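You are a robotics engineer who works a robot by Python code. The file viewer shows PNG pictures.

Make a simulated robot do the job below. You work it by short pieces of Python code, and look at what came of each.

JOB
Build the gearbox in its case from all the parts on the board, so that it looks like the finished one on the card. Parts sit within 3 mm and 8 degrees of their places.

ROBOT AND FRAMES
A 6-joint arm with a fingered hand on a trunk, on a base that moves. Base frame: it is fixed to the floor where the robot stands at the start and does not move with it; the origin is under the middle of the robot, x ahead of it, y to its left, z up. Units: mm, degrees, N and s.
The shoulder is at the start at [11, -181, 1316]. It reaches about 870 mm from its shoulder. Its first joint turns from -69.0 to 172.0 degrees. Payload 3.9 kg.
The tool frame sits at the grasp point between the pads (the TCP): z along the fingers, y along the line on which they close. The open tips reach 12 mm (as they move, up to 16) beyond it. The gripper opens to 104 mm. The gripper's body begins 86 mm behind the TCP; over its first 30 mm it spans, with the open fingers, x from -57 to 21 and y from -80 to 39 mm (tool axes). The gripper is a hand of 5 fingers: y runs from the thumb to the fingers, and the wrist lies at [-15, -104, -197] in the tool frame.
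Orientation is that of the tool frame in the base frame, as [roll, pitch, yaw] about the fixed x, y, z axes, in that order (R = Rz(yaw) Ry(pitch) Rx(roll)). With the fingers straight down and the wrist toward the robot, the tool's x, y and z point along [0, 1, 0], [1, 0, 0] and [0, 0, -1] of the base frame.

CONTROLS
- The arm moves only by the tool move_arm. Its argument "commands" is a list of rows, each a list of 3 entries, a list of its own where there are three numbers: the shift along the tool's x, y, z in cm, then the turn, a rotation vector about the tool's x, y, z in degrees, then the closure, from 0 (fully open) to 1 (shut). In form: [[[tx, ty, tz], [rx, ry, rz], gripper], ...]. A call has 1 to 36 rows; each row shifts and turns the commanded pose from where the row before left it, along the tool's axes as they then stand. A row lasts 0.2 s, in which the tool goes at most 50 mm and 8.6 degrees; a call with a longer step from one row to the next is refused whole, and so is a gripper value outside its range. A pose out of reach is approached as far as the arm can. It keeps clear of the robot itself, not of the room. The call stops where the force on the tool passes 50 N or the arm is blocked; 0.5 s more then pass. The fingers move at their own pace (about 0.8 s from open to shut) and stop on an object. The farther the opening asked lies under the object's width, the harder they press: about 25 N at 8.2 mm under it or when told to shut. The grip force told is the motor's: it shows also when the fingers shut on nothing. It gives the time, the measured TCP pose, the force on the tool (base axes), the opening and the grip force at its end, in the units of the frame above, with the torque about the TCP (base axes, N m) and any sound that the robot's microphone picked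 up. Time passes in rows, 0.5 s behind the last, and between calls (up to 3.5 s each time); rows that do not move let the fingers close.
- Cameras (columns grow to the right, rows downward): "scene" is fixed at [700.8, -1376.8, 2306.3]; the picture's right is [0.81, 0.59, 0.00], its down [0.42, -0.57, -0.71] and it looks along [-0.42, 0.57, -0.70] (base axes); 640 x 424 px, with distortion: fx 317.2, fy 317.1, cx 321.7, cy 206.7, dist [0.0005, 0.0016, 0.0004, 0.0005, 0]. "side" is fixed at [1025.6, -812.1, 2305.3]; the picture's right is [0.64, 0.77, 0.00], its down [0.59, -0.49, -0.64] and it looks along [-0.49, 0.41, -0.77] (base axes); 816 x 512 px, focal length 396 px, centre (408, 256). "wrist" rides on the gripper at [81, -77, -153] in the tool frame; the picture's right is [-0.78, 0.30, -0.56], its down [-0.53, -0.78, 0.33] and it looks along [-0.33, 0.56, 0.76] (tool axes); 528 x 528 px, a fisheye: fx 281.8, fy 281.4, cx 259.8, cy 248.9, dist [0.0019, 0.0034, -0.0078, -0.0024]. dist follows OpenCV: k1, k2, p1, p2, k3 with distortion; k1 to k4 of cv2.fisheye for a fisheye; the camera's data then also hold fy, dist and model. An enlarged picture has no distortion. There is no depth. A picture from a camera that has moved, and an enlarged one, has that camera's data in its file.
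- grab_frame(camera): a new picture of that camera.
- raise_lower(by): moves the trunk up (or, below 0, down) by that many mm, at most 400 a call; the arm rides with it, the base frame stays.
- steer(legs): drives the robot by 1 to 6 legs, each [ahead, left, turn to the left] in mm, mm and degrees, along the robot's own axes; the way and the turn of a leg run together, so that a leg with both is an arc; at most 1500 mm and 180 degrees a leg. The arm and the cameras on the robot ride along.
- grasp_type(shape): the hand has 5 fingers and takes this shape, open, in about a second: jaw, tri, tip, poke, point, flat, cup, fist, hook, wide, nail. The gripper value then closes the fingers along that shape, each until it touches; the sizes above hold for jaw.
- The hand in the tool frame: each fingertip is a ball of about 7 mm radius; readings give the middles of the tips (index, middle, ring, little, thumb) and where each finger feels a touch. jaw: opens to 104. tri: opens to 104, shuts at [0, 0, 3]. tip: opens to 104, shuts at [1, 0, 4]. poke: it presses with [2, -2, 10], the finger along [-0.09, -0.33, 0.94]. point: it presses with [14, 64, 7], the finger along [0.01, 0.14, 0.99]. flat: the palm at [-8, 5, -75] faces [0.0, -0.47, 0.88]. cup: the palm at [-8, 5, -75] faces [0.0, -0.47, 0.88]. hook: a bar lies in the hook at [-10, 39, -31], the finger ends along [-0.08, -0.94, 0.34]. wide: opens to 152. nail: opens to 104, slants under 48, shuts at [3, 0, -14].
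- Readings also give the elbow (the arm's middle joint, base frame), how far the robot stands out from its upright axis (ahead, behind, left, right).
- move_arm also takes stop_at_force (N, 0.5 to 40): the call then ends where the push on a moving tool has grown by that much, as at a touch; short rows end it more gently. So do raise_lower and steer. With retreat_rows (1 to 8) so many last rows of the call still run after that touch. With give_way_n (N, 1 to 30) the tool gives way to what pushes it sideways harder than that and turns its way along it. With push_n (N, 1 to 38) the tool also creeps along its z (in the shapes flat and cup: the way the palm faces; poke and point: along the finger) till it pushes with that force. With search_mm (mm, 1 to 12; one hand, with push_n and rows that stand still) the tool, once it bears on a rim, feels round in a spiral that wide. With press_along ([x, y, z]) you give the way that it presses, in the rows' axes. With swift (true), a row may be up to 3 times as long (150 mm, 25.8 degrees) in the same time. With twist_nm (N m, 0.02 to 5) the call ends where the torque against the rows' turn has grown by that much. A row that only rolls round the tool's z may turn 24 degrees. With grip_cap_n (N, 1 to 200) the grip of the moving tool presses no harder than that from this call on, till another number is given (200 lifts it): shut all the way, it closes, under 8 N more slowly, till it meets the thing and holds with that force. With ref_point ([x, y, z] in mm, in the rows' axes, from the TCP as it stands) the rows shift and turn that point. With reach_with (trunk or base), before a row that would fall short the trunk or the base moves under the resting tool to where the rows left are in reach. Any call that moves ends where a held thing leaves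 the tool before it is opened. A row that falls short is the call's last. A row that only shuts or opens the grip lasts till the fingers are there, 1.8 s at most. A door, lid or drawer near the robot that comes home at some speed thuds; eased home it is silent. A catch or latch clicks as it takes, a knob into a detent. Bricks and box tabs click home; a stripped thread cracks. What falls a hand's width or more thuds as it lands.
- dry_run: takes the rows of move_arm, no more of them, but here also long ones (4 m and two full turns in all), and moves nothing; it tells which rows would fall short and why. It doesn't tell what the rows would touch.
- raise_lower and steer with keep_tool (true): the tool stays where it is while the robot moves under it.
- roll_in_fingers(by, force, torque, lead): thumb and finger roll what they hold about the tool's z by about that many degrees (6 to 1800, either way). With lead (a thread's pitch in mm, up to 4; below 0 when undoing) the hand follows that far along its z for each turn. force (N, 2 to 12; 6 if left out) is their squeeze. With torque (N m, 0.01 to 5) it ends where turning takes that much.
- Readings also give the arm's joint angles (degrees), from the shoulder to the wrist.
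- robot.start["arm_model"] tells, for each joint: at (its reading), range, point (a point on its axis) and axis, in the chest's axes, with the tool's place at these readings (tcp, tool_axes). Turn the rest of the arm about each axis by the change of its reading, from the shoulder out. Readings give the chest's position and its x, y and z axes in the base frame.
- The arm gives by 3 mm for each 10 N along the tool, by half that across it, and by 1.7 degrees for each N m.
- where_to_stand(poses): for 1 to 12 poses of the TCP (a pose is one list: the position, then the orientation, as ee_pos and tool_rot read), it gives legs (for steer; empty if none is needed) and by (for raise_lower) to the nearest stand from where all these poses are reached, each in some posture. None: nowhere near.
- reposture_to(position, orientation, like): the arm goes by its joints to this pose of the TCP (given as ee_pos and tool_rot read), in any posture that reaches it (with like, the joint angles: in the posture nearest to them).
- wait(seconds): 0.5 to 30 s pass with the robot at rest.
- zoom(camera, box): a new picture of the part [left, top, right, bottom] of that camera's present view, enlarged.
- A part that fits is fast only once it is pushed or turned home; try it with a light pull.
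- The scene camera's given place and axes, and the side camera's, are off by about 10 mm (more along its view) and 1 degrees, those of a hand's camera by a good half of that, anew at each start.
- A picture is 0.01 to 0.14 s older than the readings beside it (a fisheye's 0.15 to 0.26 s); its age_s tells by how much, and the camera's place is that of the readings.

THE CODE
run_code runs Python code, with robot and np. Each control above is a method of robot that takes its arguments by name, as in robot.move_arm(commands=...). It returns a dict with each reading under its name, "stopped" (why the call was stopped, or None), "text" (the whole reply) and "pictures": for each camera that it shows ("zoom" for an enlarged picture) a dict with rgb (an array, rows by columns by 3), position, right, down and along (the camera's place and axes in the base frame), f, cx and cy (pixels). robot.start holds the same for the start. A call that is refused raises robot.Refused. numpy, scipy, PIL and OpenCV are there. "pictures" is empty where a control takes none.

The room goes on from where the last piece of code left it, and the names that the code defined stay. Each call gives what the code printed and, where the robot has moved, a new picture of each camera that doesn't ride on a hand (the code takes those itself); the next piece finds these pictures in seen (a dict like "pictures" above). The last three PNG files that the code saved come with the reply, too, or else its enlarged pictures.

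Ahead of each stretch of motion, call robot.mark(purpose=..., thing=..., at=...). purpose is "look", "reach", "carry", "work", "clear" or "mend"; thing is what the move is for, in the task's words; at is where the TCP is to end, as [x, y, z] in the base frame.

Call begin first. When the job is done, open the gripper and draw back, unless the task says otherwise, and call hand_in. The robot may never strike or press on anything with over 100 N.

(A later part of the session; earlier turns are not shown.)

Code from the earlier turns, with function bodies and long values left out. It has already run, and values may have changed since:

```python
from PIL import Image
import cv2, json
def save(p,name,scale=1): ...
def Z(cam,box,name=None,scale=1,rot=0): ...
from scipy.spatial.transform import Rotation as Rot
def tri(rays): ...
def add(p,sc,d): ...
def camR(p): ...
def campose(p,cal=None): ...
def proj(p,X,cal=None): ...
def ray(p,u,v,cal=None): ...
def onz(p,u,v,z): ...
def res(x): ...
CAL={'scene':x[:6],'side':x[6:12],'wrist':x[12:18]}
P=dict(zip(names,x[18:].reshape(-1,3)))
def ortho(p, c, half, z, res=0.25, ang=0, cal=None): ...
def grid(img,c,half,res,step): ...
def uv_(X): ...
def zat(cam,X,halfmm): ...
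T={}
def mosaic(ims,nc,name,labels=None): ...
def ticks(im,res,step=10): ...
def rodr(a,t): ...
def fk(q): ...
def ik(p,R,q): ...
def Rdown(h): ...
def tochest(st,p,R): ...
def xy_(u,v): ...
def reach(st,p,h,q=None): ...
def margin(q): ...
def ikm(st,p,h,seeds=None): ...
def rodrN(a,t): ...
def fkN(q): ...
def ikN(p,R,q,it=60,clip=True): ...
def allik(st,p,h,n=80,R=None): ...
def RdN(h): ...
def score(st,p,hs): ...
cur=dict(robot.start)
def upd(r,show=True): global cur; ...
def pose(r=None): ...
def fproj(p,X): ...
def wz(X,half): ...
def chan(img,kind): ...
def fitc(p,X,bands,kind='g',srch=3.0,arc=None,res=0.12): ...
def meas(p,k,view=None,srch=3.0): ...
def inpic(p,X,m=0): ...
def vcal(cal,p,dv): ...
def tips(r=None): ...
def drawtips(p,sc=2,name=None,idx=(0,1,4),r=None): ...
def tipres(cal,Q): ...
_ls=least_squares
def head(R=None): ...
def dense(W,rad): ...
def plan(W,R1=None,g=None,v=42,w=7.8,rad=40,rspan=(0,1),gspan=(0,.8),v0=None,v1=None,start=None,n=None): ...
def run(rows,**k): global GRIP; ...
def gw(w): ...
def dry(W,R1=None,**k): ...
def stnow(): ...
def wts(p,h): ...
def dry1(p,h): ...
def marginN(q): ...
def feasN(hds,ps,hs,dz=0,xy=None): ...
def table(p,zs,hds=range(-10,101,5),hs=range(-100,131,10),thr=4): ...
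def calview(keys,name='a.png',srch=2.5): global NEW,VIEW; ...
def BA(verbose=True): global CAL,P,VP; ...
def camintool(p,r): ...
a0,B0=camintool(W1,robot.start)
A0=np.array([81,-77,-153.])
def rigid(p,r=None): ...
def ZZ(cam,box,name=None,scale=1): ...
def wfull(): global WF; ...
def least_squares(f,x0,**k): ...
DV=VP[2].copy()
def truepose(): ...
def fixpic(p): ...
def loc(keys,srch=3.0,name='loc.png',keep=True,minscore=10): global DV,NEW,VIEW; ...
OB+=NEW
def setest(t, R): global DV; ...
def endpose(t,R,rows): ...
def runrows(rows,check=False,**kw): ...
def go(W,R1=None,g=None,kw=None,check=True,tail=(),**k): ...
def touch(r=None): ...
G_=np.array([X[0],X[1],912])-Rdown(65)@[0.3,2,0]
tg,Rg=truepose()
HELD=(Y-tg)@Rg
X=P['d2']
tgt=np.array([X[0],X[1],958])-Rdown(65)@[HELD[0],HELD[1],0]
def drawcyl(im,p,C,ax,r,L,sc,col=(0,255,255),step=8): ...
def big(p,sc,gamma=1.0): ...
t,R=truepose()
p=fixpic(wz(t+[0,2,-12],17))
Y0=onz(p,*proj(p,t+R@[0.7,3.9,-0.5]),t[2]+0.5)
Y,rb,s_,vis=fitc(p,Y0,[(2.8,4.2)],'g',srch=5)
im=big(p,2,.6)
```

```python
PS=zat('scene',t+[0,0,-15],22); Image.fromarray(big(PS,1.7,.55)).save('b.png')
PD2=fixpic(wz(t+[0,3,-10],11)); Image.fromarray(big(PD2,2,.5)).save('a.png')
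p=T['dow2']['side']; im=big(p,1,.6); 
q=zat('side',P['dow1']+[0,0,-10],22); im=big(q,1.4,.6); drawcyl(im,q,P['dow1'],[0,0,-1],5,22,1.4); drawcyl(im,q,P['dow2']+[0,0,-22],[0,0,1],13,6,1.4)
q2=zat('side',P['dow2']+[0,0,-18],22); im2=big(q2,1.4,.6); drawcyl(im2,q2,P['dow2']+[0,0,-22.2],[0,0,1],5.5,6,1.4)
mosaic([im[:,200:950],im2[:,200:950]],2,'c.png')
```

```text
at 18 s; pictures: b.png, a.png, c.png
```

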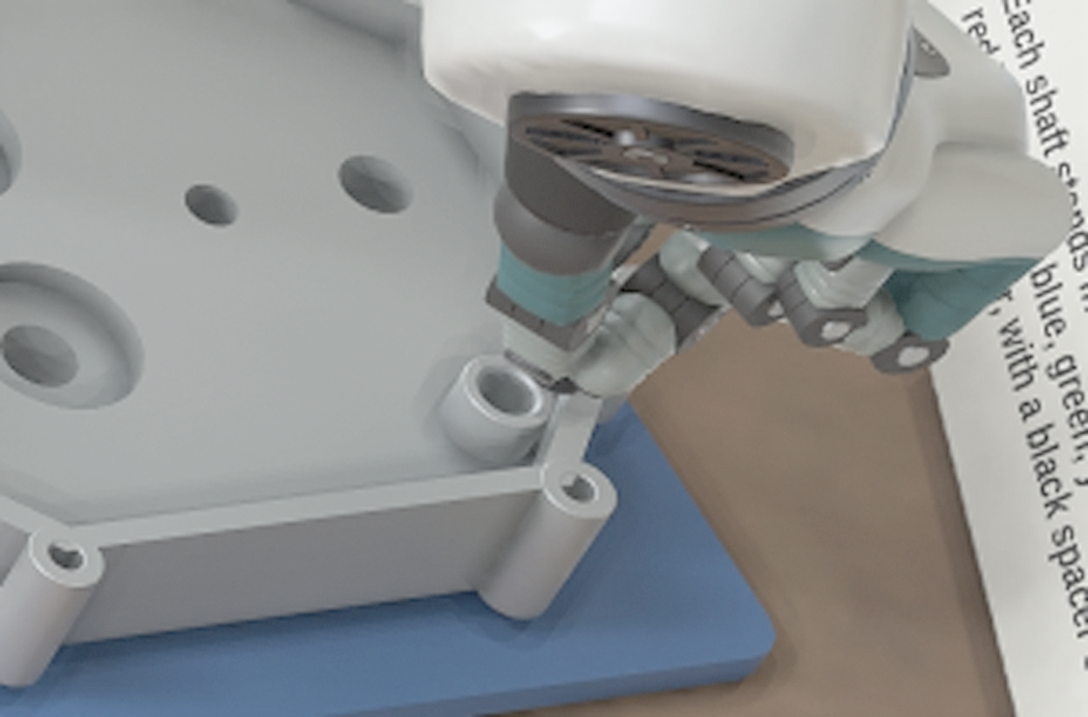

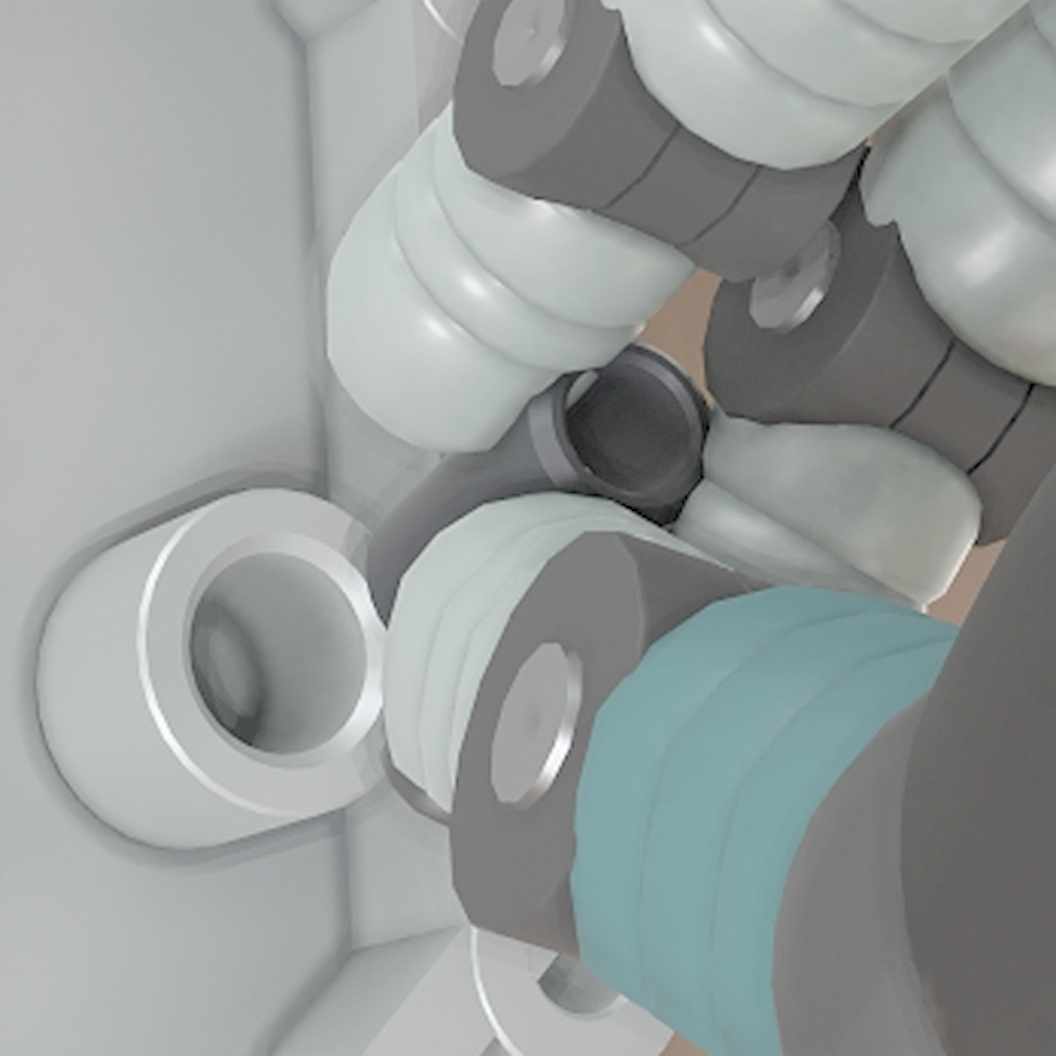

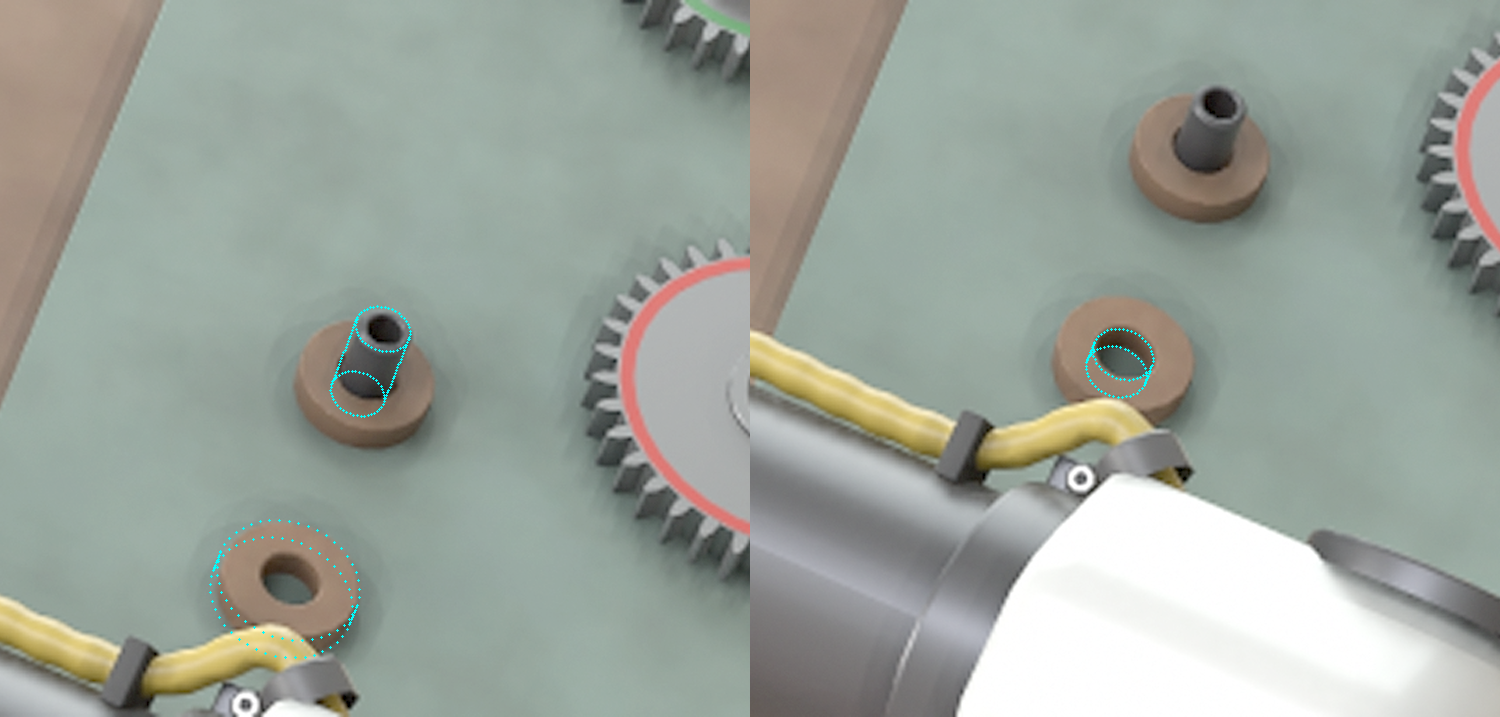

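```python
def px(q,sc): return (np.array(q,float)+.5)/sc-.5
def circ_res(p,uv,C,ax,r):
    o,d=ray(p,*uv); X=o+d*((C-o)@ax)/(d@ax); return np.linalg.norm(X-C)-r
def line_res(p,uv,C,ax,r):
    o,d=ray(p,*uv); n=np.cross(d,ax); return abs((C-o)@n)/np.linalg.norm(n)-r
def axis(a,b): v=np.array([a,b,-1.]); return v/np.linalg.norm(v)
def res(x):
    C=x[:3]; ax=axis(*x[3:]); r=[]
    r+=[circ_res(PD2,px(q,2),C,ax,3.5)/.1 for q in [(565,420),(575,455),(600,482),(640,492),(672,478),(691,445),(688,408),(665,375),(632,361),(598,372)]]
    r+=[circ_res(PD2,px(q,2),C+ax*.9,ax,5)/.2 for q in [(528,420),(535,455),(556,488),(645,346)]]
    r+=[circ_res(PD2,px(q,2),C+ax*21.2,ax,5)/.15 for q in [(367,565),(372,600),(372,535),(390,505)]]
    r+=[line_res(PD2,px(q,2),C,ax,5)/.1 for q in [(410,485),(440,458)]]
    r+=[circ_res(PS,px(q,1.7),C+ax*21.2,ax,5)/.5 for q in [(565,393),(553,387)]]
    r+=[(C[2]-t[2]-.5)/1.5]
    return r
s=_ls(res,np.array([*Y,0,0])); C=s.x[:3]; ax=axis(*s.x[3:]); print((C-t)@R,ax@R,np.degrees(np.arccos(-ax[2])),(C+22*ax-t)@R,s.fun.round(1),np.sqrt(np.diag(np.linalg.inv(s.jac.T@s.jac))))
mosaic([drawcyl(big(PD2,1.6,.5),PD2,C+ax*.9,ax,5,20.3,1.6),drawcyl(big(PS,1.7,.55),PS,C+ax*.9,ax,5,20.3,1.7)[:,200:900]],2,'a.png')
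```

```text
[ 2.06  5.36 -0.5 ] [-0.18 -0.07  0.98] 11.158713625753215 [-1.91  3.72 21.08] [-1.1 -0.2 -0.  -1.7 -3.2 -2.2 -0.5  0.4 -1.  -5.1 -0.5 -0.4 -0.8 -0.3 -0.5  0.2 -0.5 -0.2  0.3  0.  -0.3 -1.8  0. ] [0.25 0.11 0.36 0.01 0.01]
at 18 s; pictures: a.png
```

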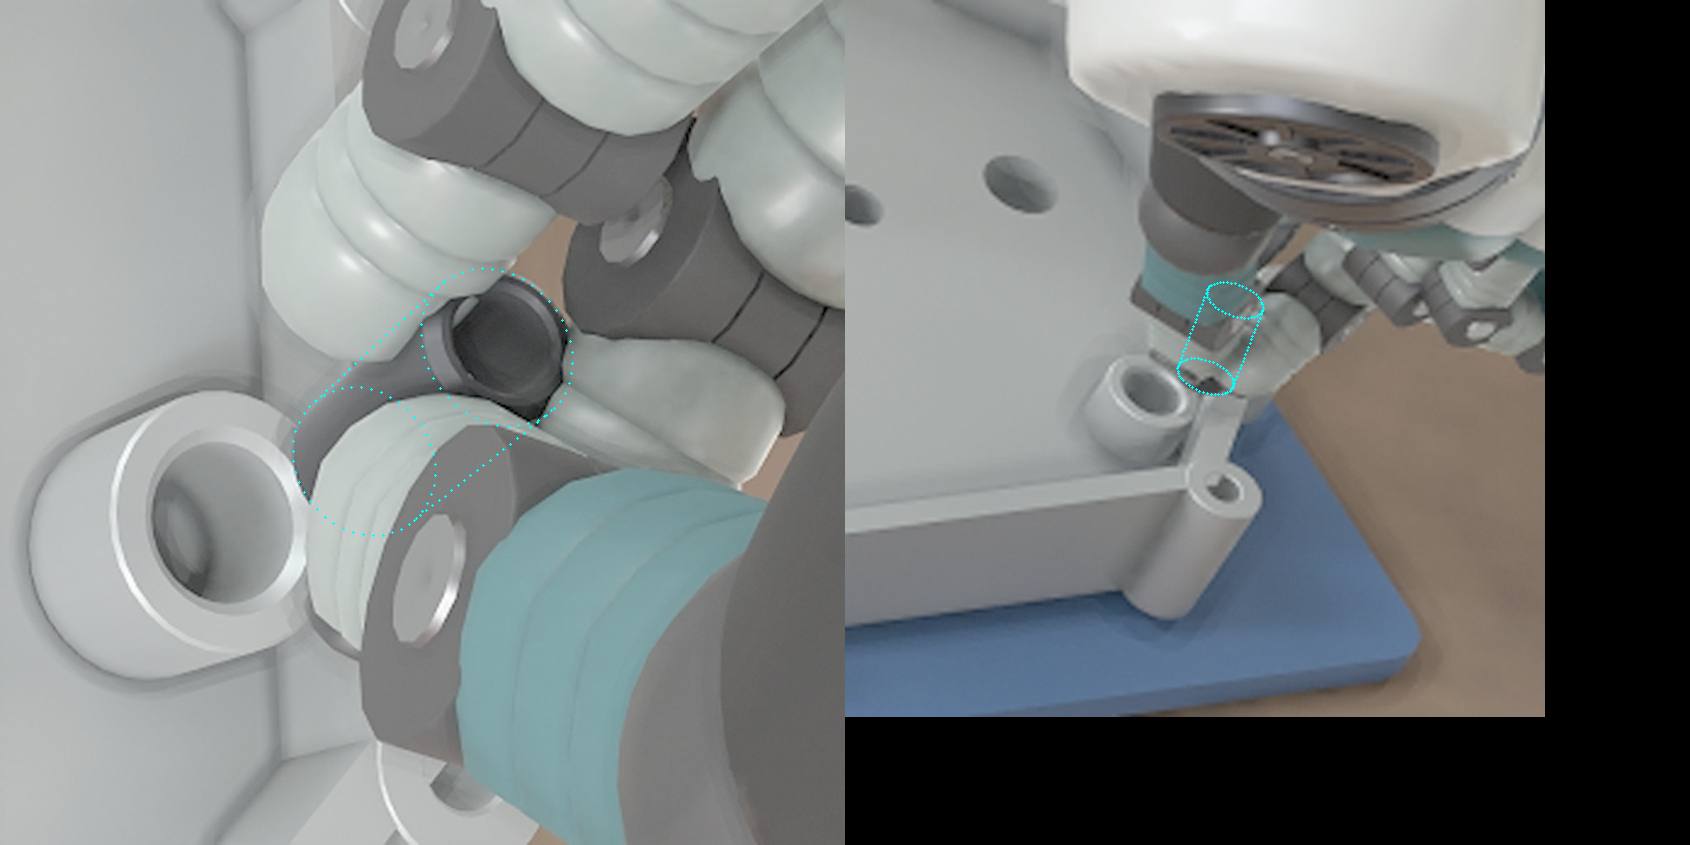

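```python
def upright(R,ax_w):
    v=np.cross(ax_w,[0,0,-1.]); s_=np.linalg.norm(v)
    return Rot.from_rotvec(v/s_*np.arcsin(s_)).as_matrix()@R if s_>1e-9 else R
BOT=(C+22*ax-t)@R; AXT=ax@R
R1=upright(R,ax); hole=P['d2'].copy()
def tcp_for(pt_world,pt_tool,R): return np.array(pt_world,float)-R@np.array(pt_tool,float)
r=go([tcp_for(hole+[0,0,3.5],BOT,R1)],R1,v=8,w=5); touch()
loc(['bL','rail','drum','d2','e2','e3','red','wash1'],name=None)
t,R=truepose(); print('bottom-hole',t+R@BOT-hole)
p=fixpic(wz(t+[0,3,-10],14)); q=zat('scene',t+[0,0,-15],22)
mosaic([drawcyl(big(p,1.6,.5),p,t+R@BOT-.8*R@AXT,-R@AXT,5,20.3,1.6),drawcyl(big(q,1.7,.55),q,t+R@BOT-.8*R@AXT,-R@AXT,5,20.3,1.7)[:,200:900]],2,'a.png')
```

```text
t 19.2 pos [829.6, -80.9, 953.7] rot [175.7, -10.3, 155.9] F [-0.8, 0.5, 0.4] T [0.01, -0.03, 0.02] w 0.2 gf 9.1 stop None ['touch: [[5.5, 6.7, 4.5], [-4.3, 3.2, 1.9], -, -, [-0.1, -0.5, 1.6]]', "joints allow a turn about the tool's z of: [160.0, 0.0]"]
  rows 3 free est [831.19 -80.81 954.11] head 65.0 q [44, 44, 0, 47, 71, -87, -59]
{'fingertips': [[9.2, 8.4, 4.8], [-8.6, -0.3, 2.3], [-24.6, -3.3, -66.8], [-36.6, -6.2, -70.6], [-0.5, -5.9, 1.7]], 'touch': [[5.5, 6.7, 4.5], [-4.3, 3.2, 1.9], None, None, [-0.1, -0.5, 1.6]], "joints allow a turn about the tool's z of": [160.0, 0.0]}
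loc [831.74 -81.19 953.68] off [ 2.14 -0.29 -0.02] tilt [-7.58  8.  ] head 64.95 bL:0.09 rail:0.15 drum:0.03 e2:0.21 e3:0.15 red:0.14 wash1:0.31
bottom-hole [ 0.58 -0.44  3.06]
at 19 s; pictures: scene, side, a.png
```

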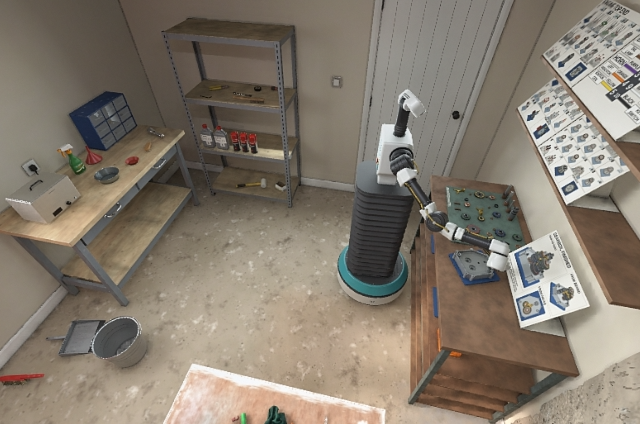

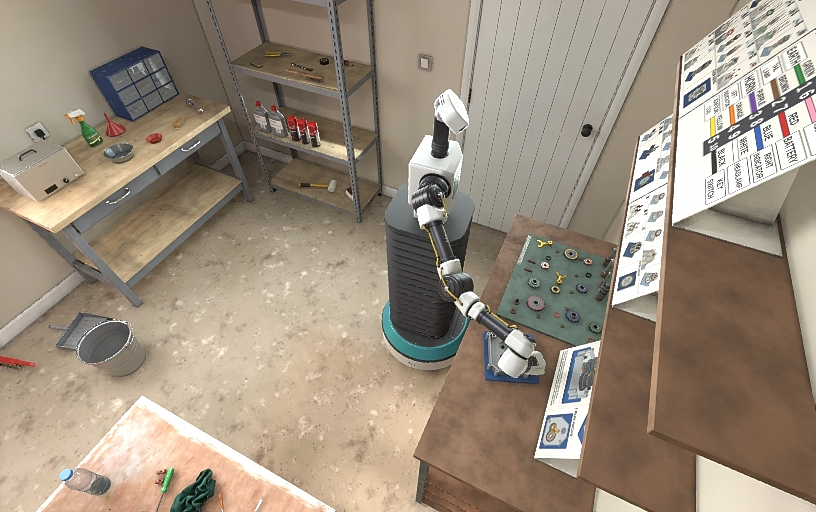

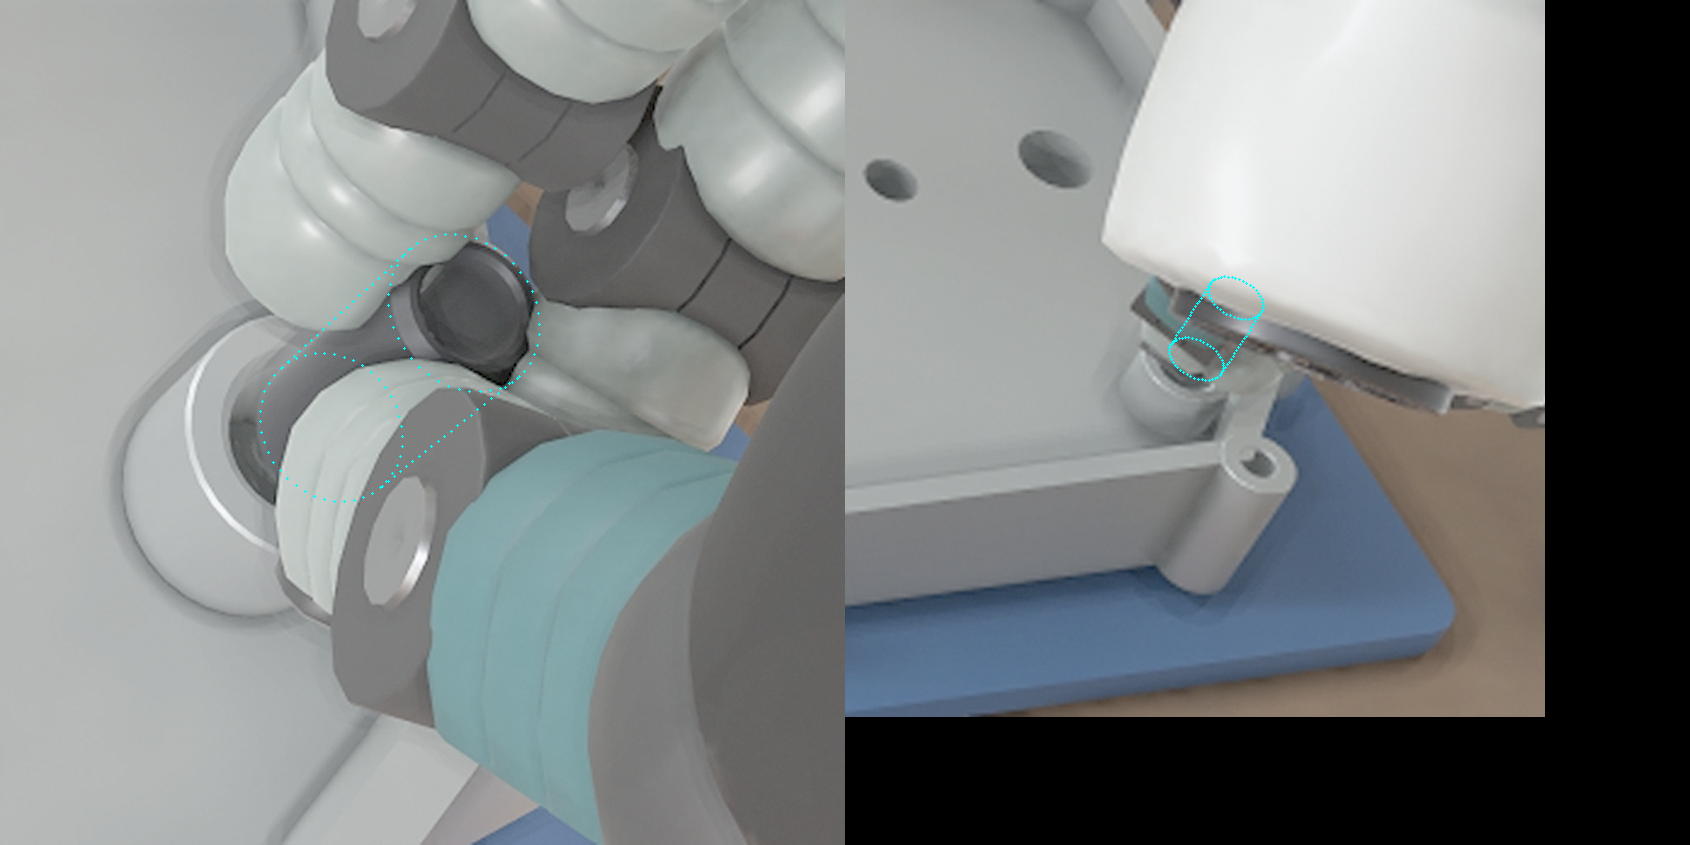

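```python
r=go([tcp_for(hole+[0,0,1.5],BOT,R),tcp_for(hole+[0,0,-11],BOT,R)],R,v=2.5,rad=1,kw=dict(stop_at_force=4)); touch()
loc(['bL','rail','drum','e2','e3','red','wash1'],name=None)
t,R=truepose(); print('bottom-hole',t+R@BOT-hole)
p=fixpic(wz(t+[0,3,-10],14)); Image.fromarray(drawcyl(big(p,1.6,.5),p,t+R@BOT-.8*R@AXT,-R@AXT,5,20.3,1.6)).save('a.png')
```

```text
t 20.7 pos [830.8, -80.3, 949.5] rot [175.7, -10.3, 155.8] F [-0.4, 0.8, -0.4] T [-0.01, 0.01, 0.02] w 0.2 gf 11.4 stop stopped in row 5: the force on the tool changed by as much as was asked; the commanded pose now lies on the row's line, as far along as the tool got ['touch: [[4.9, 7.5, -0.5], [-3.8, 6.5, -1.6], -, -, [-1.0, 2.2, 2.7]]', "joints allow a turn about the tool's z of: [160.0, 0.0]", "stopped in row 5: the force on the tool changed by as much as was asked; the commanded pose now lies on the row's line, as far along as the tool got"]
  rows 6 NOT free est [832.94 -80.59 949.48] head 64.9 q [44, 43, 0, 45, 70, -86, -60]
{'fingertips': [[8.8, 5.6, 4.1], [-8.9, -2.5, 1.4], [-24.6, -3.3, -66.8], [-36.6, -6.2, -70.6], [1.5, -2.3, 1.7]], 'touch': [[4.9, 7.5, -0.5], [-3.8, 6.5, -1.6], None, None, [-1.0, 2.2, 2.7]], "joints allow a turn about the tool's z of": [160.0, 0.0], 'stopped in row 5': "the force on the tool changed by as much as was asked; the commanded pose now lies on the row's line, as far along as the tool got"}
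loc [831.89 -81.44 949.4 ] off [ 1.09 -1.14 -0.1 ] tilt [-7.58  7.98] head 64.95 bL:0.13 rail:0.20 drum:0.01 e2:0.22 e3:0.13 red:0.14 wash1:0.27
bottom-hole [ 0.72 -0.7  -1.22]
at 21 s; pictures: scene, side, a.png
```

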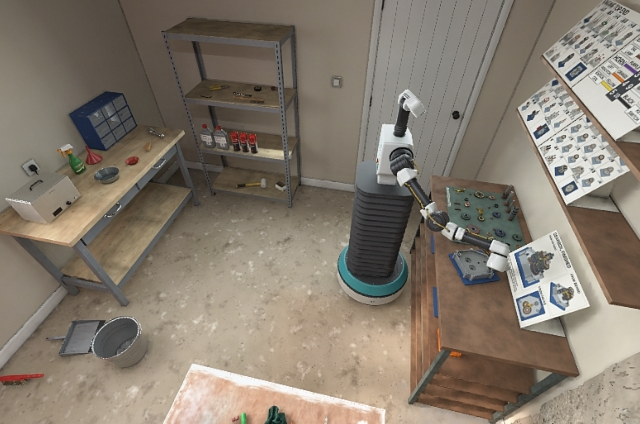

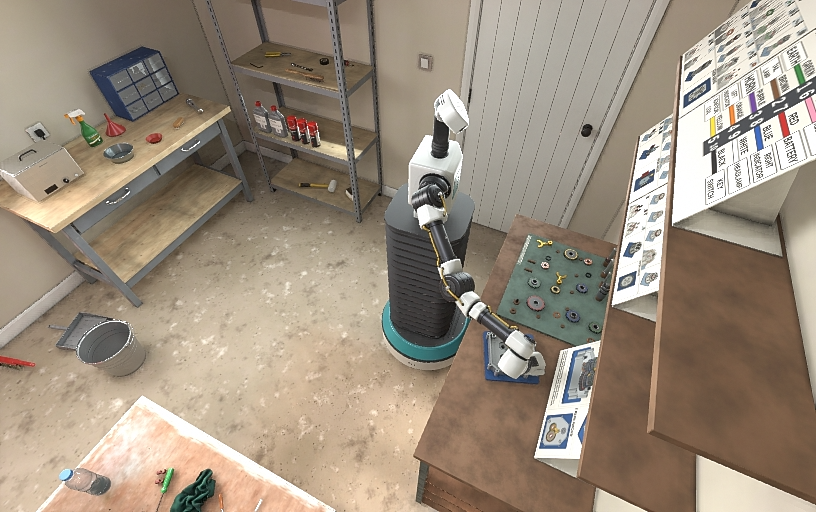

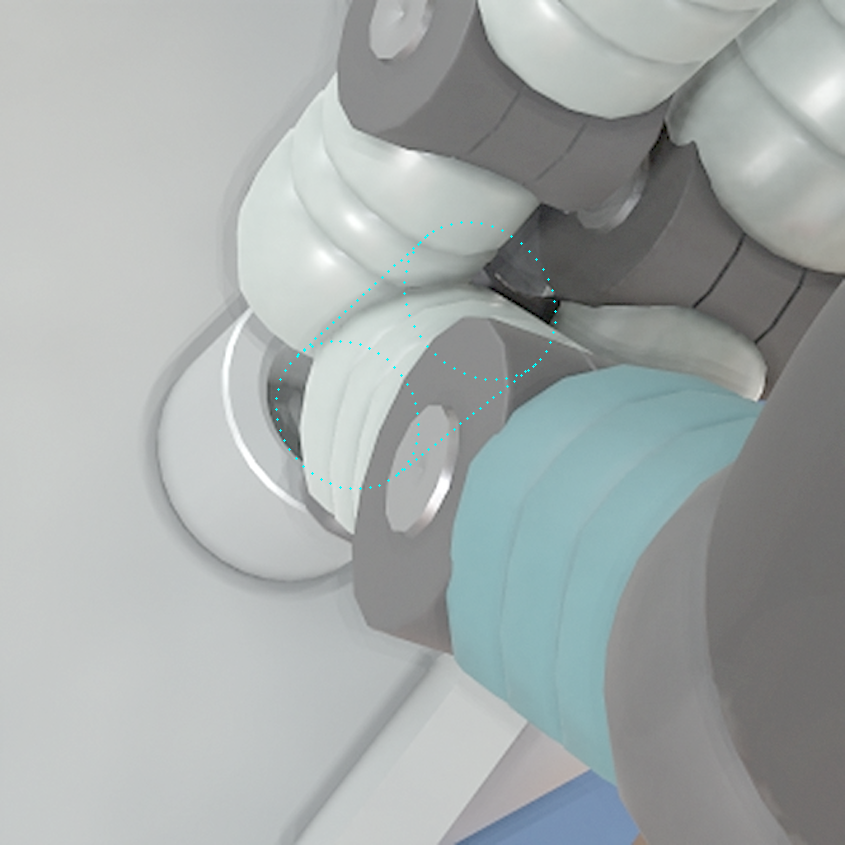

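```python
p=fixpic(wz(t+[0,3,-6],22)); q=zat('scene',t+[0,0,-12],22); q2=zat('side',t+[0,0,-12],22)
Image.fromarray(big(p,2,.45)).save('a.png'); mosaic([big(q,1.5,.55),big(q2,1.2,.55)],2,'b.png'); PD3=p
print(campose(q)[0],(campose(q)[0]-t)@R/np.linalg.norm(campose(q)[0]-t))
```

```text
[  693.5  -1375.74  2300.62] [-0.08 -0.6  -0.79]
at 21 s; pictures: a.png, b.png
```

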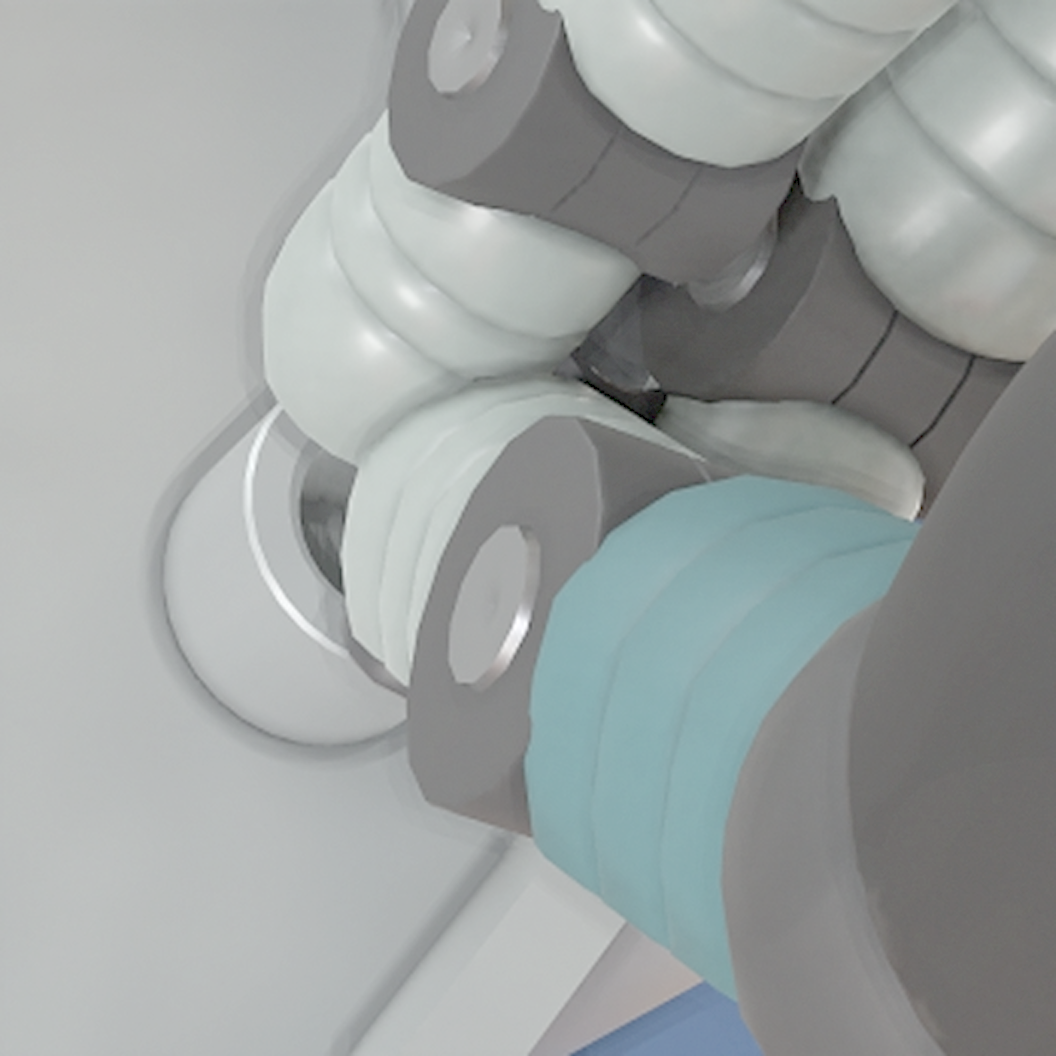

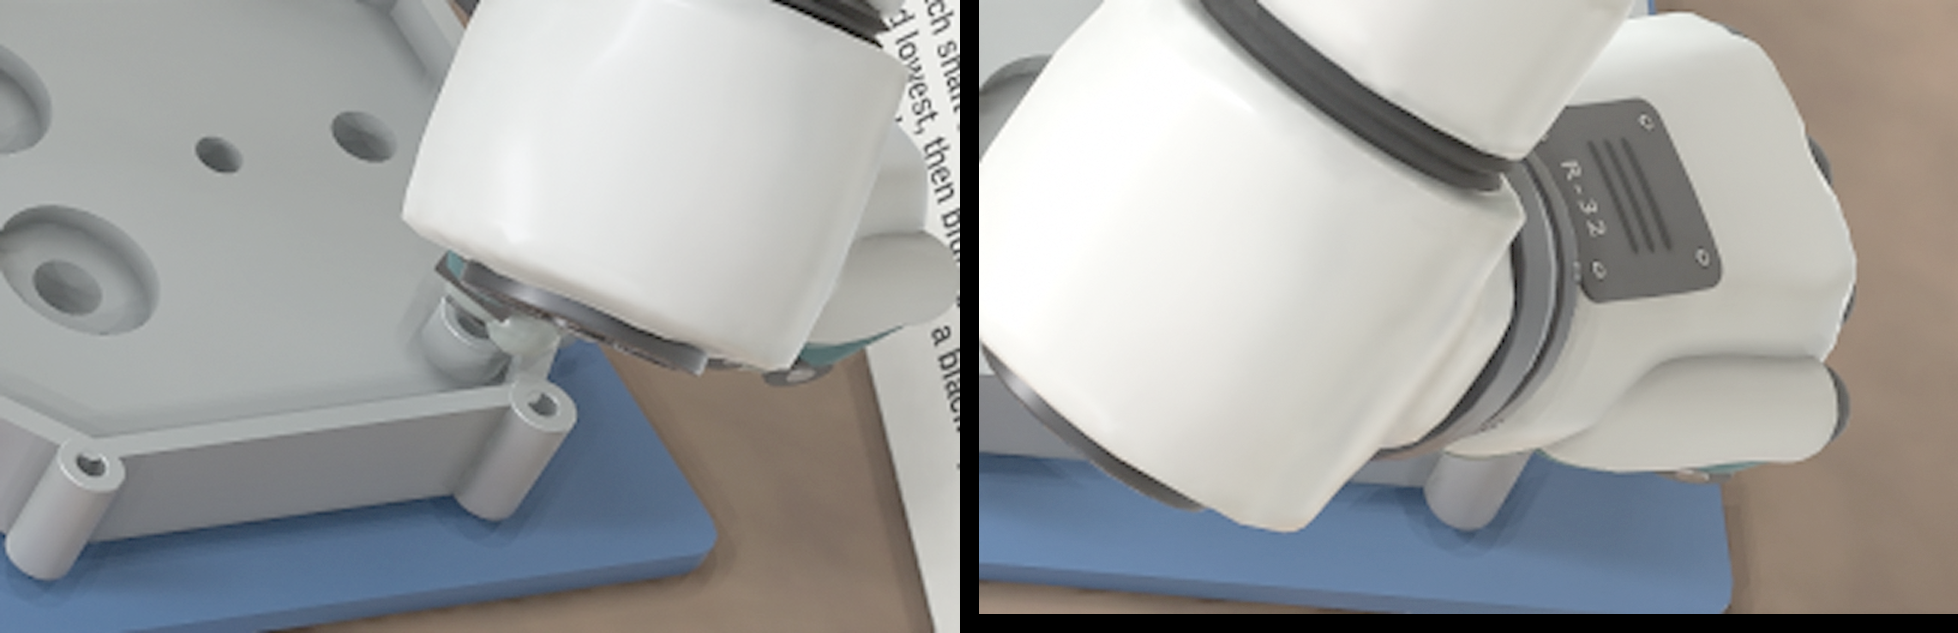

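```python
t,R=truepose()
az=np.radians(-92); dcam=np.array([np.cos(az),np.sin(az),0])
Rl=Rot.from_rotvec(np.cross([0,0,-1.],dcam)*np.radians(22)).as_matrix()@Rdown(-5)
tl=np.array([hole[0]-8,hole[1]+4,975])
robot.mark(purpose='mend',thing='dowel',at=tl.tolist())
r=go([t+[0,0,18],tl],Rl,v=12,rspan=(.15,1),rad=8); touch()
t,R=truepose(); q=zat('scene',t+R@[0,3,8],22); q2=zat('side',t+R@[0,3,8],22)
Image.fromarray(big(q,2,.55)).save('a.png'); Image.fromarray(big(q2,1.6,.55)).save('b.png')
loc(['bL','bR','rail','drum','e2','e3','e4','red','wash1','bluH','grnS'])
```

```text
t 23.4 pos [820.2, -68.7, 974.8] rot [178.4, 21.9, 84.5] F [0.0, 0.4, 0.1] T [-0.01, 0.03, -0.05] w 0.2 gf 11.7 stop None ["joints allow a turn about the tool's z of: [90.0, -110.0]"]
  rows 11 free est [823.66 -71.21 975.  ] head -4.8 q [26, 22, 0, 84, -14, -84, 20]
{'fingertips': [[7.5, 3.4, 2.8], [-9.8, -3.8, 1.0], [-24.6, -3.3, -66.8], [-36.6, -6.2, -70.6], [1.1, 0.8, -0.9]], "joints allow a turn about the tool's z of": [90.0, -110.0]}
loc [820.78 -71.18 975.8 ] off [ 0.58 -2.48  1.  ] tilt [ -0.61 -20.4 ] head -4.24 bL:0.10 bR:0.05 rail:0.12 drum:0.13 e2:0.16 e3:0.06 e4:0.16
at 23 s; pictures: scene, side, a.png, b.png, loc.png
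```

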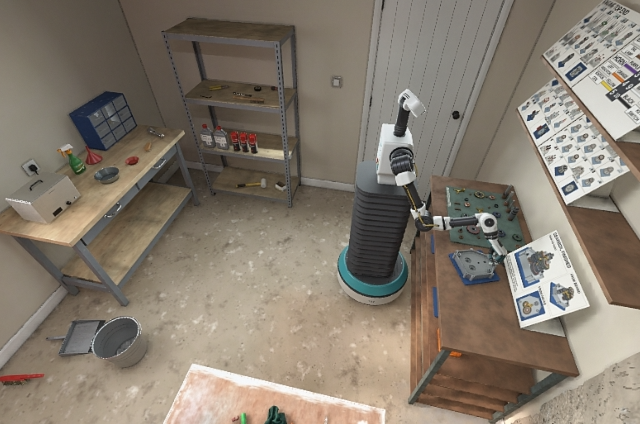

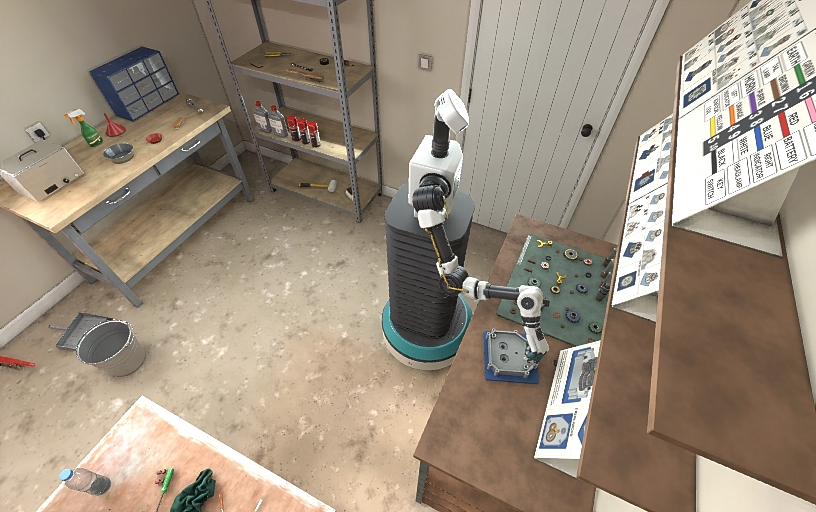

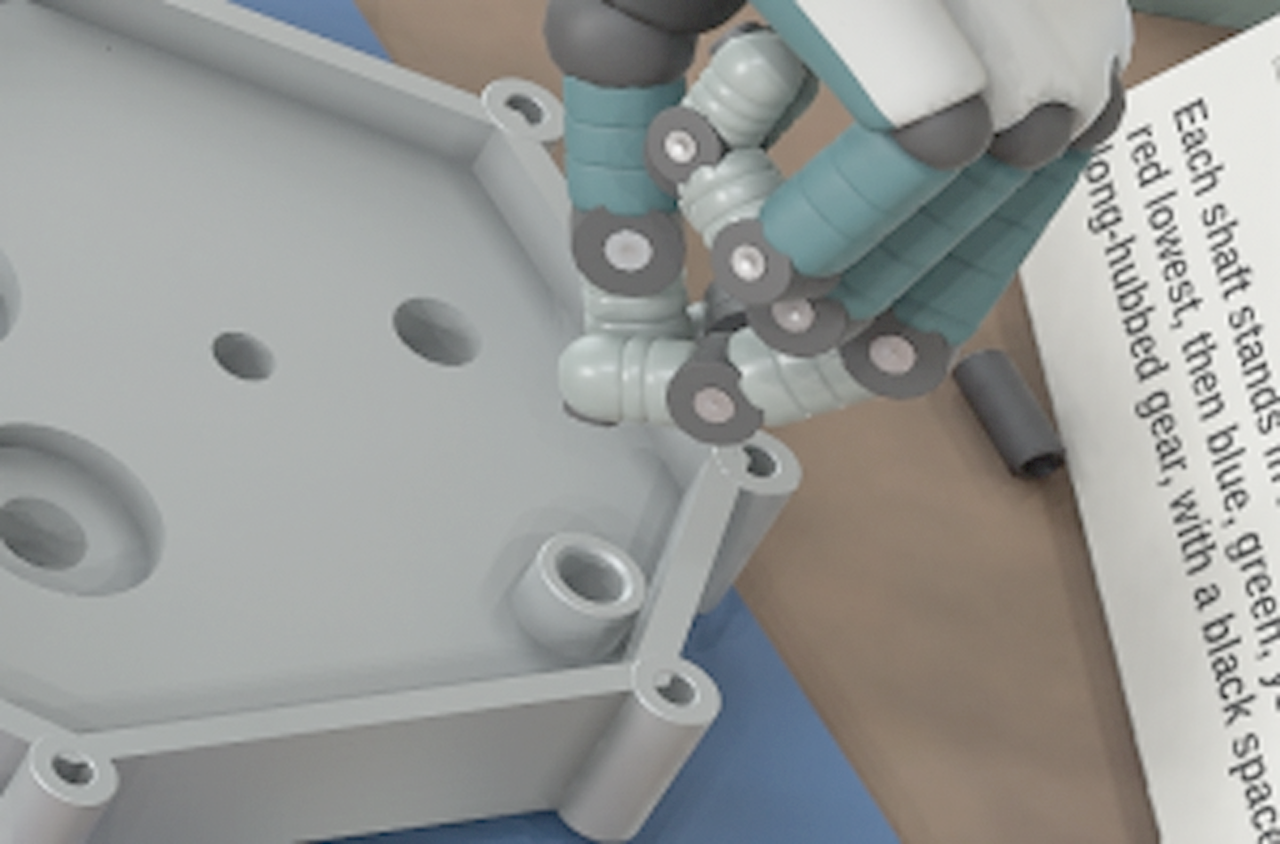

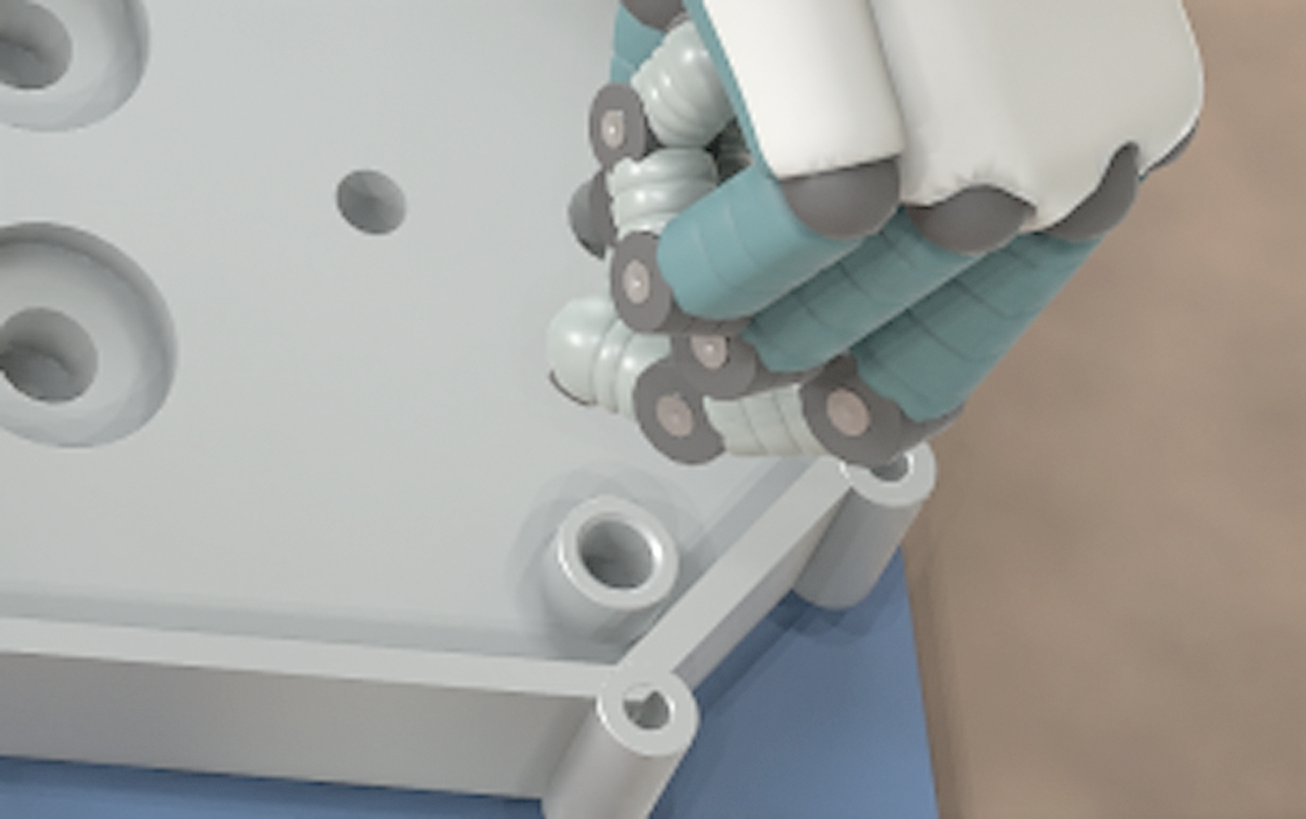

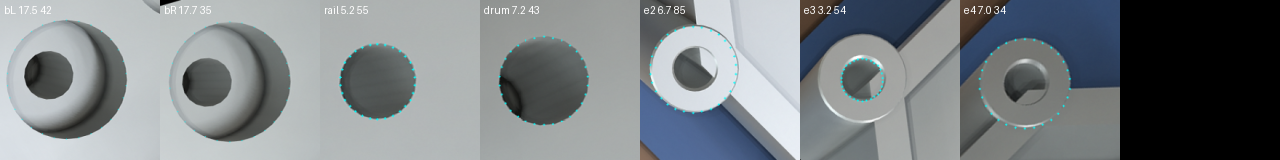

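```python
Dp=onz(q,1008/2,412/2,885); print(Dp,uv_(Dp))
a=zat('scene',Dp,40); b=zat('side',Dp,40); wfull(); save(WF,'w.png',1.5)
Image.fromarray(big(a,1.8,.7)).save('a.png'); Image.fromarray(big(b,1.5,.7)).save('b.png'); DA,DB=a,b
```

```text
[885.02  47.69 885.  ] [ 822.25 -330.8   885.  ]
at 23 s; pictures: w.png, a.png, b.png
```

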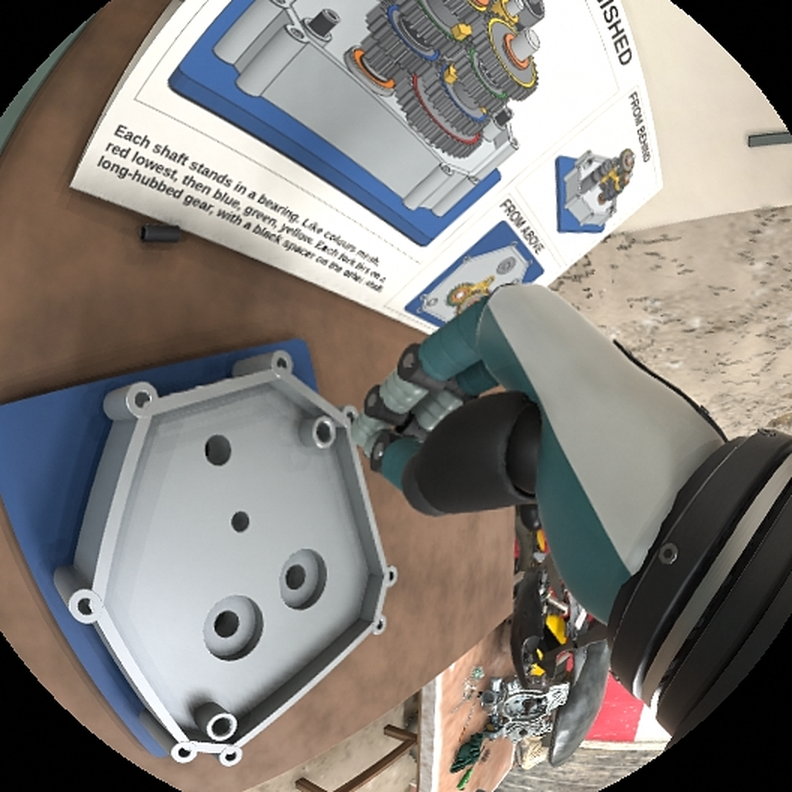

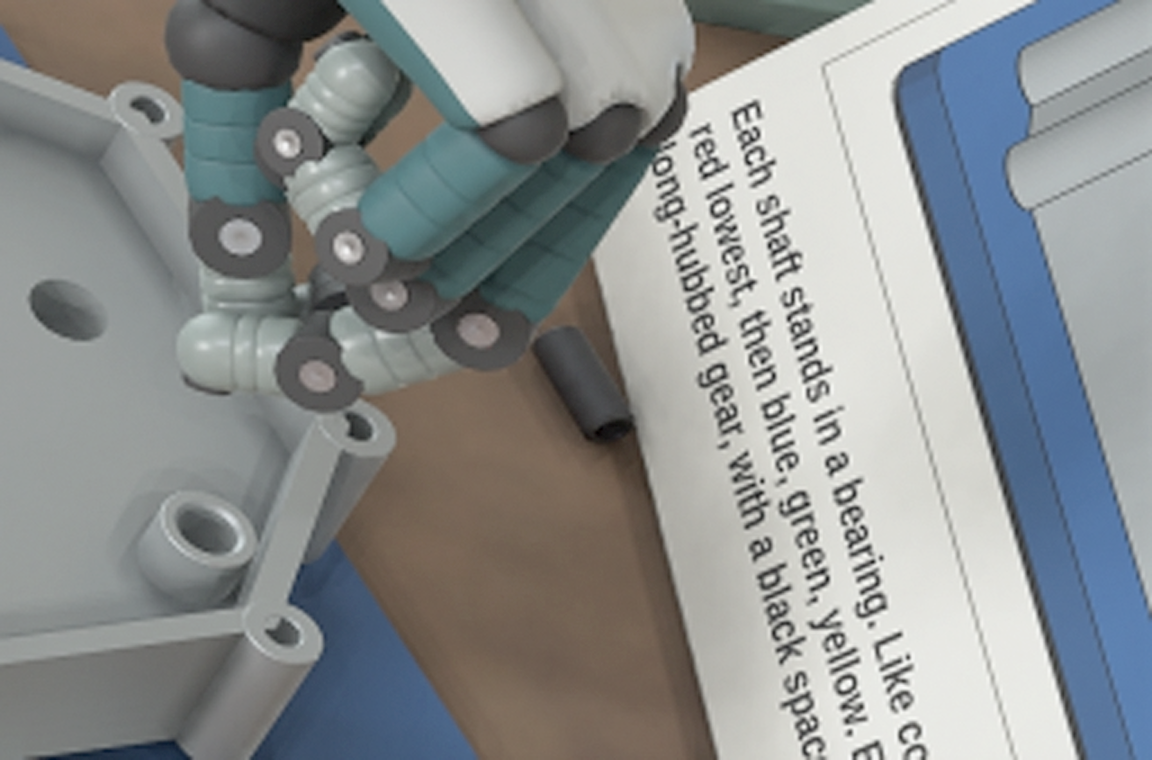

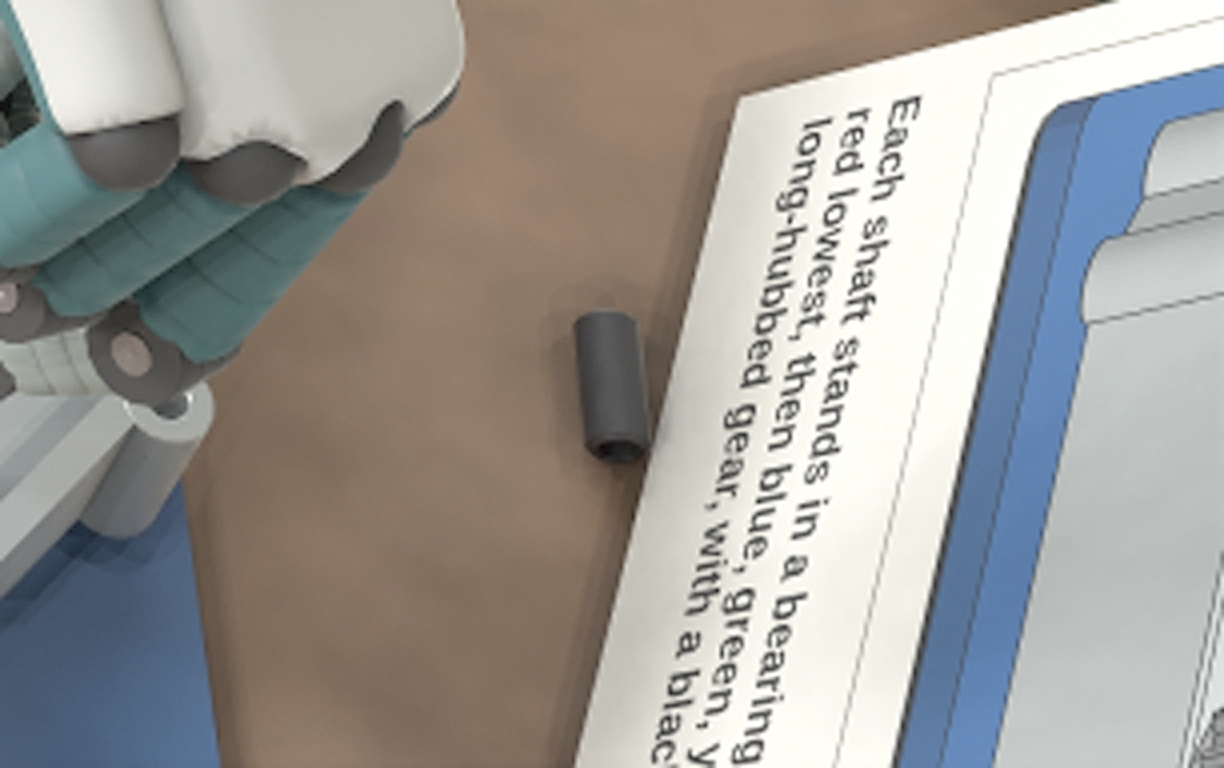

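```python
E1,e=tri([ray(DA,*px((611,428),1.8)),ray(DB,*px((619,449),1.5))]); print(E1,e)
DW=fixpic(wz(Dp+[0,0,-3],45)); Image.fromarray(big(DW,2,.7)).save('a.png')
Cc,e=tri([ray(DA,*px((823,66),1.8)),ray(DB,*px((993,74),1.5))]); print('frame corner',Cc,uv_(Cc),e)
cardS=ZZ('scene',[495,225,595,335]); Image.fromarray(big(cardS,2,1)).save('b.png')
```

```text
[892.38  39.6  885.12] [np.float64(0.13115811814296727), np.float64(0.13115811814287104)]
frame corner [896.06 107.9  932.05] [ 857.71 -280.9   932.05] [np.float64(0.1619984184202107), np.float64(0.16199841842021)]
at 23 s; pictures: a.png, b.png
```

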